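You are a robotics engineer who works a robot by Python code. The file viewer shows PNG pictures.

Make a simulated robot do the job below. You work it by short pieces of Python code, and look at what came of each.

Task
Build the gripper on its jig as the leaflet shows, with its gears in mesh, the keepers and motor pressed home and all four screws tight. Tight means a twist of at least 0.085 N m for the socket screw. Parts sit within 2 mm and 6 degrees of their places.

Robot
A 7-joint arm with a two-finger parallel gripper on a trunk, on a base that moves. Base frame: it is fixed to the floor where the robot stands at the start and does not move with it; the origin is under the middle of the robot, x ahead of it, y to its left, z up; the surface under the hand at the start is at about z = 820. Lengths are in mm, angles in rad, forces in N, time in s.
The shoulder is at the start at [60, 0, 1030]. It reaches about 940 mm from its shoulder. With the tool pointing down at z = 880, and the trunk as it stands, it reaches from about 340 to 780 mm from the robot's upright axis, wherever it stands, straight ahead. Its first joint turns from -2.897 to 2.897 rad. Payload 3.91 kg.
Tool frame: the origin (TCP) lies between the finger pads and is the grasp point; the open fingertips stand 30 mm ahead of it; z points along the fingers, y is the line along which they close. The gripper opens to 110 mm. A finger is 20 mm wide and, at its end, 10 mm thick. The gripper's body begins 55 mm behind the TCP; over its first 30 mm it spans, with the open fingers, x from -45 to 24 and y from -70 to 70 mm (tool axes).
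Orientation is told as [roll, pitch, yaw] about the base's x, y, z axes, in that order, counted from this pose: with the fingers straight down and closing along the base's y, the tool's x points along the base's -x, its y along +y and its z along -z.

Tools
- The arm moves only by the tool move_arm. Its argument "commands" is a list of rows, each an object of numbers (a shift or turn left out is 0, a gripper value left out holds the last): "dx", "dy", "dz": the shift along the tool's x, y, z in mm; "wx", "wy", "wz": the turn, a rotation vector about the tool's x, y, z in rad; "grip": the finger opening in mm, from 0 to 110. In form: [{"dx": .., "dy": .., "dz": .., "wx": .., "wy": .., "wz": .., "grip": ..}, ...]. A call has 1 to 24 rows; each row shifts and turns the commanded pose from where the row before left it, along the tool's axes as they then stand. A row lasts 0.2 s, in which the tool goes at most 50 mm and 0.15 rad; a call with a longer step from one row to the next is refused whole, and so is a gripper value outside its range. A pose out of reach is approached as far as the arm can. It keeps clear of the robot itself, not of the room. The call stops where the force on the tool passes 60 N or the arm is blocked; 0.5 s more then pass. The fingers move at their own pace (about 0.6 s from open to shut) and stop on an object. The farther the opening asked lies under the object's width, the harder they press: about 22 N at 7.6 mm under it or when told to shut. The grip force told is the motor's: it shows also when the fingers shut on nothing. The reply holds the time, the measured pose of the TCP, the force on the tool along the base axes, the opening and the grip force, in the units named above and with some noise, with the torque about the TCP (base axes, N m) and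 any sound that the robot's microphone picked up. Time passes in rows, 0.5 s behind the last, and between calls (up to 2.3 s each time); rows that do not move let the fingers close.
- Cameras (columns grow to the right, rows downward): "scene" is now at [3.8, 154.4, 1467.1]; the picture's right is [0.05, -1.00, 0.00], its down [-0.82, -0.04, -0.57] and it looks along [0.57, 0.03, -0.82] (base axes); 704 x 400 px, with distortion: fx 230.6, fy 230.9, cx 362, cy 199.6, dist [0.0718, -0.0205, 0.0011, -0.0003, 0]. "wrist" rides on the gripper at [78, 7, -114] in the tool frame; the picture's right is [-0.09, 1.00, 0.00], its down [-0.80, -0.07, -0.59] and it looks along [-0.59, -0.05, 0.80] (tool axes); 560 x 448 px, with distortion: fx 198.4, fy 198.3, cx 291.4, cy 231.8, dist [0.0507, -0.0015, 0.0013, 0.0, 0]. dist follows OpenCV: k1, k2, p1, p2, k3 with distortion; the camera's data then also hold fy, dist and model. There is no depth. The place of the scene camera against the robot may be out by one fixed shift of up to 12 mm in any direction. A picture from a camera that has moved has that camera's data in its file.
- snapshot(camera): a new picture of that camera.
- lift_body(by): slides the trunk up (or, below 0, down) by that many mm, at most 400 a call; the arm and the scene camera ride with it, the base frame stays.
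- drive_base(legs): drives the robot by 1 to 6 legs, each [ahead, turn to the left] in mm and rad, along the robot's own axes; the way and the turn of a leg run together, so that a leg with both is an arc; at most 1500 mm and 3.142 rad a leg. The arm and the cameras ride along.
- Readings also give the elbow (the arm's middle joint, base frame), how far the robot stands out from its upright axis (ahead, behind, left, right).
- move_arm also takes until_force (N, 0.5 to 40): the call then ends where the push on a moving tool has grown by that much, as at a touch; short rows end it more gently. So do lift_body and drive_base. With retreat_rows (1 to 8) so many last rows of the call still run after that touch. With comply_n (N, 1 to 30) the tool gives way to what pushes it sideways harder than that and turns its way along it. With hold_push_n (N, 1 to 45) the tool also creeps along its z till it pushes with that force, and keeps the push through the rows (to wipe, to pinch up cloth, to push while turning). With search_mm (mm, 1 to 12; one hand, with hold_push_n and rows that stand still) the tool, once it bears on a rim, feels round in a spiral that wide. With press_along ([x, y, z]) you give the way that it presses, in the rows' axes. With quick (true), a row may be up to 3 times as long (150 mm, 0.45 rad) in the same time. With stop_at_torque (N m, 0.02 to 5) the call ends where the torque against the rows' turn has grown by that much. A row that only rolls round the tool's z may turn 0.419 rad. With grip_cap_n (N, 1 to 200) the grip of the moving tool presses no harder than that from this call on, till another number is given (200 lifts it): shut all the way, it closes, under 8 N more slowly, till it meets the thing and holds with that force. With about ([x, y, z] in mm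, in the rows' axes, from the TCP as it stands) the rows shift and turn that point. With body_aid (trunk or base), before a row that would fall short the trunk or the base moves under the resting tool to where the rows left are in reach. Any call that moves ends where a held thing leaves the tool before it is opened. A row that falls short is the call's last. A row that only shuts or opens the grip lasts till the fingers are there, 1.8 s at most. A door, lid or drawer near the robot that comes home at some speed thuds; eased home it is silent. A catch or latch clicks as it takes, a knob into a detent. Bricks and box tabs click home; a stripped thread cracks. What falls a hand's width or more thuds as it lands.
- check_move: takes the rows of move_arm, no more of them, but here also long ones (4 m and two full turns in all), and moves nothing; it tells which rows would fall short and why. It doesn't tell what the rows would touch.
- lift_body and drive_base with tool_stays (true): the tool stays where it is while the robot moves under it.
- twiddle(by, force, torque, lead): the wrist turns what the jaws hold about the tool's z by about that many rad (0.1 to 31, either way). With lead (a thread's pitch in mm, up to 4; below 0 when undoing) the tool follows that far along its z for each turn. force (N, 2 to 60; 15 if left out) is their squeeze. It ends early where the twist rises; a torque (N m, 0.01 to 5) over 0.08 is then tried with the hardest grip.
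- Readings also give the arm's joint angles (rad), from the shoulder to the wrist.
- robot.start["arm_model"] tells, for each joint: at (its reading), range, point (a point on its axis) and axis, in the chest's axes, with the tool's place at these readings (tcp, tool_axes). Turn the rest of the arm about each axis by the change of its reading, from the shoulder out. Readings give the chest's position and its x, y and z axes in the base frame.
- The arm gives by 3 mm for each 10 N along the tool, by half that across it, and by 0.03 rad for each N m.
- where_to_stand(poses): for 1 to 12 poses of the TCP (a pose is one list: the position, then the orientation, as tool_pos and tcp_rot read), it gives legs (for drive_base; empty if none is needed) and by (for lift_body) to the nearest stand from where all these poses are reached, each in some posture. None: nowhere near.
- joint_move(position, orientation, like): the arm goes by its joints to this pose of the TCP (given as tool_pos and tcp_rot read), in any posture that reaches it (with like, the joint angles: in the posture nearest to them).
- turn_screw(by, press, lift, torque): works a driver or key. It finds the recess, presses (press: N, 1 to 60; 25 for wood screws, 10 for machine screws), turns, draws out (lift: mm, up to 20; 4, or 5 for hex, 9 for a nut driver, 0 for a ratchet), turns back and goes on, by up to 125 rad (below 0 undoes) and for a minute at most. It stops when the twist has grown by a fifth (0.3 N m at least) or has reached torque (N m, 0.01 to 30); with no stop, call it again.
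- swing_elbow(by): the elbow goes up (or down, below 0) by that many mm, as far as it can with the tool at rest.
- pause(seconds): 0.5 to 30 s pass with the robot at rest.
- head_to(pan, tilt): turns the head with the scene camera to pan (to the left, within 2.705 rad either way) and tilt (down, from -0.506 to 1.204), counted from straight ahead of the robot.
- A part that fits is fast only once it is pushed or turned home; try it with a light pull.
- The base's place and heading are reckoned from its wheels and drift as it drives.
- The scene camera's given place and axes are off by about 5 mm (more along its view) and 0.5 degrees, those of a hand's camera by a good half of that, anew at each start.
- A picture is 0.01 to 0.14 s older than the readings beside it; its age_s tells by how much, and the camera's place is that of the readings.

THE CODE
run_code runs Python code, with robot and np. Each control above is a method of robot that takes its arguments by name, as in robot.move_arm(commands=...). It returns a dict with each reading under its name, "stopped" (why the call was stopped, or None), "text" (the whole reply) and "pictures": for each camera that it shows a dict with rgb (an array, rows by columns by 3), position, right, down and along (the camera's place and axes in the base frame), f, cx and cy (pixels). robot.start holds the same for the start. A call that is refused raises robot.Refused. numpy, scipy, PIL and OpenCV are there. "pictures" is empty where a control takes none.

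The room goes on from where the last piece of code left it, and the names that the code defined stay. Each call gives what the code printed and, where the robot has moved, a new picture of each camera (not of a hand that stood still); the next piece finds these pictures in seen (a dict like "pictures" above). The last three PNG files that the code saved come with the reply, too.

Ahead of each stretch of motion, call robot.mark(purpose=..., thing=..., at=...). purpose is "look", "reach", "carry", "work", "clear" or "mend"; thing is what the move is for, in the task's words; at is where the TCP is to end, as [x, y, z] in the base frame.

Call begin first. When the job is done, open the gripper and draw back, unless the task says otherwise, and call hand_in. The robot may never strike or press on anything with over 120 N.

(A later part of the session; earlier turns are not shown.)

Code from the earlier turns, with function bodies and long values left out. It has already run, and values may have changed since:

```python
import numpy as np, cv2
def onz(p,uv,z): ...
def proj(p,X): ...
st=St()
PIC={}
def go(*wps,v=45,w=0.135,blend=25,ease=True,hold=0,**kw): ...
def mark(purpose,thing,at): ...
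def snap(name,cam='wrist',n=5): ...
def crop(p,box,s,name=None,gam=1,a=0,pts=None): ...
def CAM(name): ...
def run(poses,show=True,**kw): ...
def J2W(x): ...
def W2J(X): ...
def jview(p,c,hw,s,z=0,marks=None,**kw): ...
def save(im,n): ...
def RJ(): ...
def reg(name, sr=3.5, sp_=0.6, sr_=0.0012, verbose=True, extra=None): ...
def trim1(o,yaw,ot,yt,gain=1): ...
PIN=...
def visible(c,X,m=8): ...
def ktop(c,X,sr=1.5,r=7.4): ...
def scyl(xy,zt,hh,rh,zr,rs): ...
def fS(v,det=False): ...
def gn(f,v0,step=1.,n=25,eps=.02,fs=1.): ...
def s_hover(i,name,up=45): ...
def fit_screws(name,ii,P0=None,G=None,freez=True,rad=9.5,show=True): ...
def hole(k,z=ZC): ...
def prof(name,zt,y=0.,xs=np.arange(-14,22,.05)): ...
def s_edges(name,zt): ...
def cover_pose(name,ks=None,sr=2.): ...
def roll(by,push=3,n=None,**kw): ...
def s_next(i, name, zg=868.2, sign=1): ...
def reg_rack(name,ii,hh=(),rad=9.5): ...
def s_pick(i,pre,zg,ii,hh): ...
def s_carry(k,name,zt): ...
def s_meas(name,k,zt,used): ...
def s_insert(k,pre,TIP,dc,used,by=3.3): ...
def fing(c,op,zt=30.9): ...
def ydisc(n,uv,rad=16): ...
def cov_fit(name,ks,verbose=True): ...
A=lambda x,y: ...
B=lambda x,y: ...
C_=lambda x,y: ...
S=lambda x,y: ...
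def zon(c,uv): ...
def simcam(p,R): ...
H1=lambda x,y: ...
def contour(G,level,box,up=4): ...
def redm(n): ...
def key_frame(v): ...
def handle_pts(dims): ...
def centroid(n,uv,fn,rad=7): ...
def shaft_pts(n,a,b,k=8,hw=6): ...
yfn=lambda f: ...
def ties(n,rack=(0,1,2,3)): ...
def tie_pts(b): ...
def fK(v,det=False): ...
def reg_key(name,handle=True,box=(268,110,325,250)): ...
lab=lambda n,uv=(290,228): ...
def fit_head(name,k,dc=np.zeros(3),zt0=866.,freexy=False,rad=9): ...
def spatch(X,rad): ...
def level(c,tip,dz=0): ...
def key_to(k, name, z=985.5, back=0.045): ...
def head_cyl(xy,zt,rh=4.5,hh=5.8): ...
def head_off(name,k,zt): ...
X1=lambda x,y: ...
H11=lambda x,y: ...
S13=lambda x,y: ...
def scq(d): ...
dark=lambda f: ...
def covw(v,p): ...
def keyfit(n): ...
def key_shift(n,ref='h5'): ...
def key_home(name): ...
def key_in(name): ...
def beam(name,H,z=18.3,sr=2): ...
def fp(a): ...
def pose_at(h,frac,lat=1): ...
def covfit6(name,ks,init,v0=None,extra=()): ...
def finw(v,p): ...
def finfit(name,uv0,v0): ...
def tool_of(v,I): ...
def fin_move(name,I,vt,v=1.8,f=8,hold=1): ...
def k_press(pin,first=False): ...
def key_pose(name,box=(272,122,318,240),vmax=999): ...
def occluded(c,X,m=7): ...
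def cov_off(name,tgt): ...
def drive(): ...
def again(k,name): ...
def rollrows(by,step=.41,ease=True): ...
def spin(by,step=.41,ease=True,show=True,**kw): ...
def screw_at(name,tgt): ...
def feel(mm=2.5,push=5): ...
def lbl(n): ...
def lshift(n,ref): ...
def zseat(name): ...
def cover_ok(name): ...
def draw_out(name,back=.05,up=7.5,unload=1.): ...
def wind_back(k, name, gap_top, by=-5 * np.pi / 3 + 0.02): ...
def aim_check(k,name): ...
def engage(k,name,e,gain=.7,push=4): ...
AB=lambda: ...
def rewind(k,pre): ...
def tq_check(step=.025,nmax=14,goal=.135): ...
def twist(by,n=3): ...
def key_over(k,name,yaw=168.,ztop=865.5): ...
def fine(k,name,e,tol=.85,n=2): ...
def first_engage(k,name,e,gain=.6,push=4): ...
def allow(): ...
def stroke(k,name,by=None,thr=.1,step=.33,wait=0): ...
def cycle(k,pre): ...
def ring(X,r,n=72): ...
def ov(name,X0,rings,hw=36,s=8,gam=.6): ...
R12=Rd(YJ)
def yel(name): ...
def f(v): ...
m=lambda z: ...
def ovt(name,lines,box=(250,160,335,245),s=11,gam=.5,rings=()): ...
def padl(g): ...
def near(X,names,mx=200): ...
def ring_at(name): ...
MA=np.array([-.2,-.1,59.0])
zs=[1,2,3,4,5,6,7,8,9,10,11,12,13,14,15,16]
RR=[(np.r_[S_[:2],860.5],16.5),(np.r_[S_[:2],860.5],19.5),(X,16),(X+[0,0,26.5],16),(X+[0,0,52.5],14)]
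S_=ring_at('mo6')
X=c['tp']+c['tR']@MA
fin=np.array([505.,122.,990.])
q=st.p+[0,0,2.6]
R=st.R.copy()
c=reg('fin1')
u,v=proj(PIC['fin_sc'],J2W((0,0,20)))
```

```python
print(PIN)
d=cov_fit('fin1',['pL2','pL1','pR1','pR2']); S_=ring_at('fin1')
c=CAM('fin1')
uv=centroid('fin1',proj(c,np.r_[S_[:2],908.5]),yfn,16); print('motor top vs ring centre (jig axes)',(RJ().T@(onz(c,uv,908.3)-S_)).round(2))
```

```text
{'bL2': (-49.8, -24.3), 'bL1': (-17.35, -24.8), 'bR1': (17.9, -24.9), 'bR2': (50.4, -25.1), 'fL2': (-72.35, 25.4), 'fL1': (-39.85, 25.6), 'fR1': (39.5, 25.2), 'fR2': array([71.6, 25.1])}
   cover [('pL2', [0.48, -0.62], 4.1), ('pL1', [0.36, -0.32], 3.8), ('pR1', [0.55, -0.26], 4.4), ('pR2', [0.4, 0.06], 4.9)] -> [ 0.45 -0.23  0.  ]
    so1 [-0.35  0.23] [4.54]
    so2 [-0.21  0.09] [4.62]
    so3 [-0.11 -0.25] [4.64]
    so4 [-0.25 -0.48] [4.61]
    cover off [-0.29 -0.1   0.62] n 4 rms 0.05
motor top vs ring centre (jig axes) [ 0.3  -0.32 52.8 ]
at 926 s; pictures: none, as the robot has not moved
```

```python
views=['fin1','z113a','z112s','z107','z113cb','z104']
for k in ['fL2','fL1','fR1','fR2']:
    X=J2W([*PIN[k],30.5]); obs=[]
    for n in views:
        c=CAM(n)
        if visible(c,X,12) and (n=='fin1' or not occluded(c,X,12)):
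            Y,r_,s_=ktop(c,X); obs.append((n,W2J(Y)[:2]-PIN[k]))
    print(k,[(n,np.round(d,1).tolist()) for n,d in obs])
H=[(-38.05,47.7),(-38.05,87.7),(38.05,47.7),(38.05,87.7)]
for n in ['fin1','z113a']:
    print(n,(beam(n,H)[:,:2]-H).round(2).tolist())
save(jview(CAM('fin1'),(0,0),(105,115),5,z=24),'m.png')
save(crop(PIC['z113a'],(300,0,500,215),5,gam=.7,a=.8),'m2.png')
```

```text
fL2 [('fin1', [0.6, -1.0]), ('z113a', [0.2, -0.8]), ('z112s', [0.1, -0.8]), ('z107', [0.6, -1.1]), ('z113cb', [1.0, -0.7]), ('z104', [0.5, -1.1])]
fL1 [('fin1', [0.3, -1.0]), ('z113a', [-0.1, -1.2]), ('z112s', [-0.2, -1.1]), ('z107', [0.5, -1.3]), ('z113cb', [0.4, -0.9]), ('z104', [-0.0, -0.8])]
fR1 [('fin1', [0.4, -0.5]), ('z113a', [0.8, -0.3]), ('z112s', [0.9, -0.5]), ('z107', [0.2, -0.7]), ('z113cb', [0.7, -0.7])]
fR2 [('fin1', [-0.1, -1.1]), ('z113a', [1.2, -0.7]), ('z112s', [1.0, -0.7]), ('z107', [0.6, -0.9]), ('z113cb', [0.7, -1.0])]
fin1 [[-0.2, -0.74], [-0.17, -0.68], [0.19, -0.58], [0.12, -0.74]]
z113a [[0.08, -0.69], [0.21, -0.55], [0.48, -0.65], [0.48, -0.61]]
at 926 s; pictures: m.png, m2.png
```

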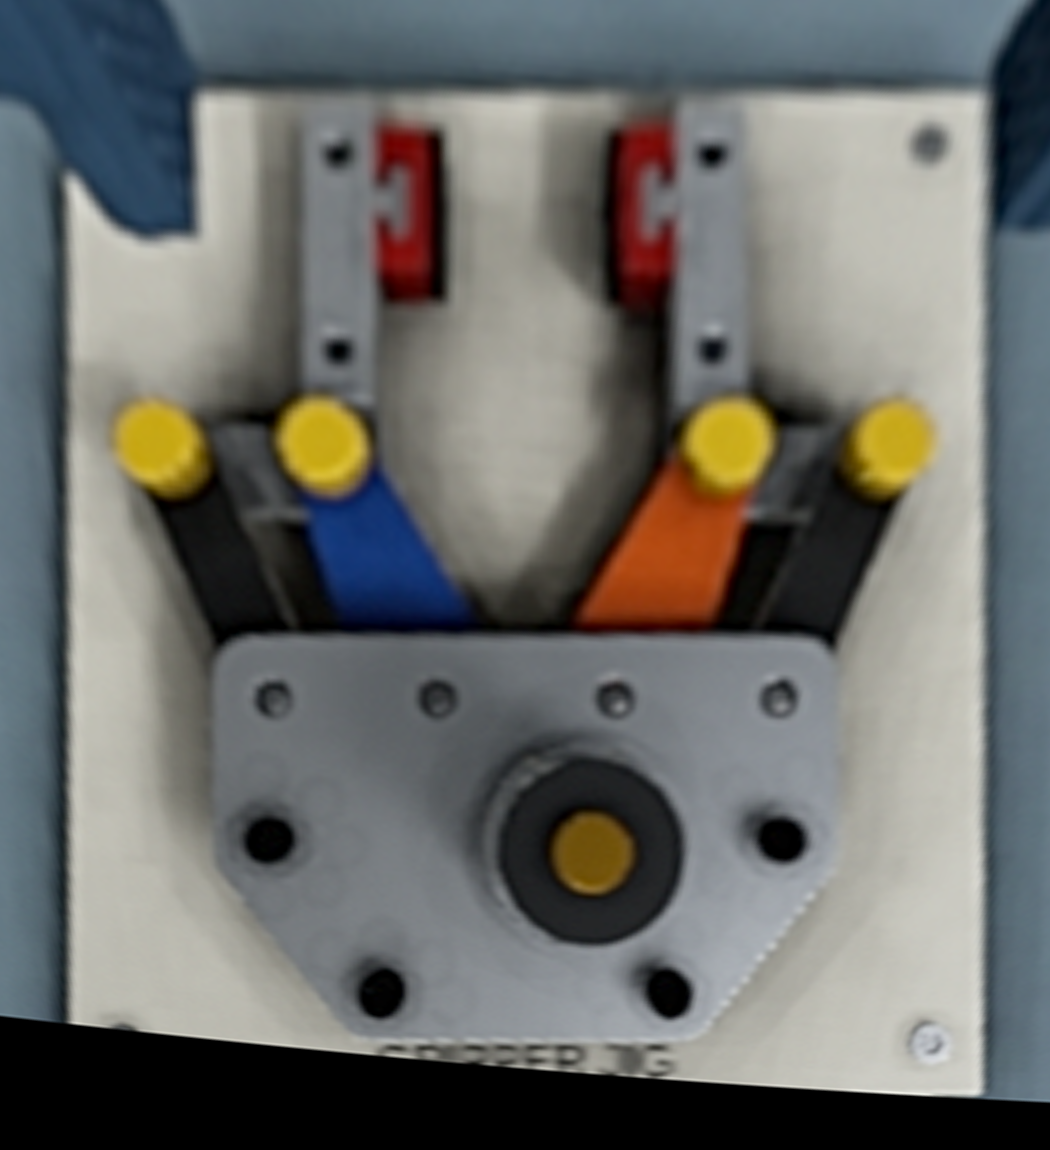

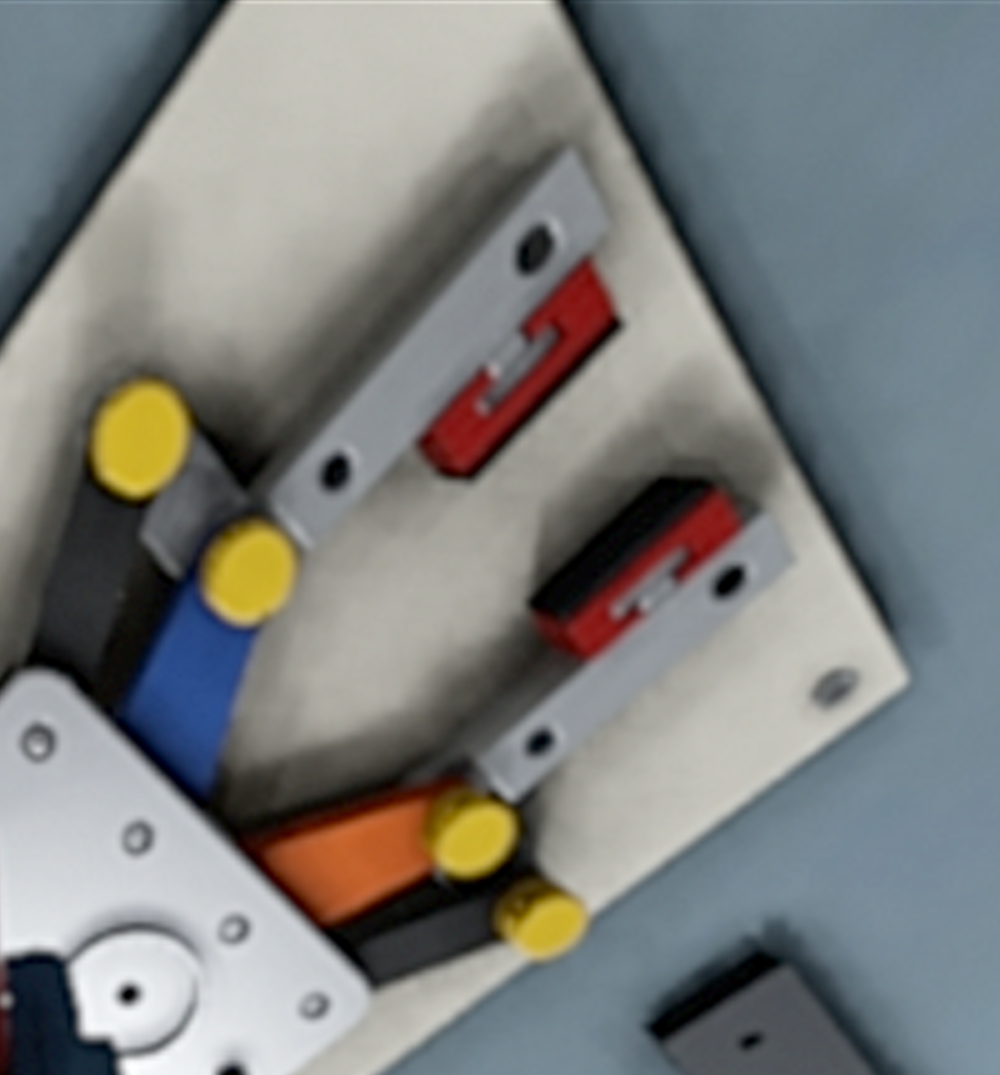

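Request:
hand_in()

```text
Handed in.
```

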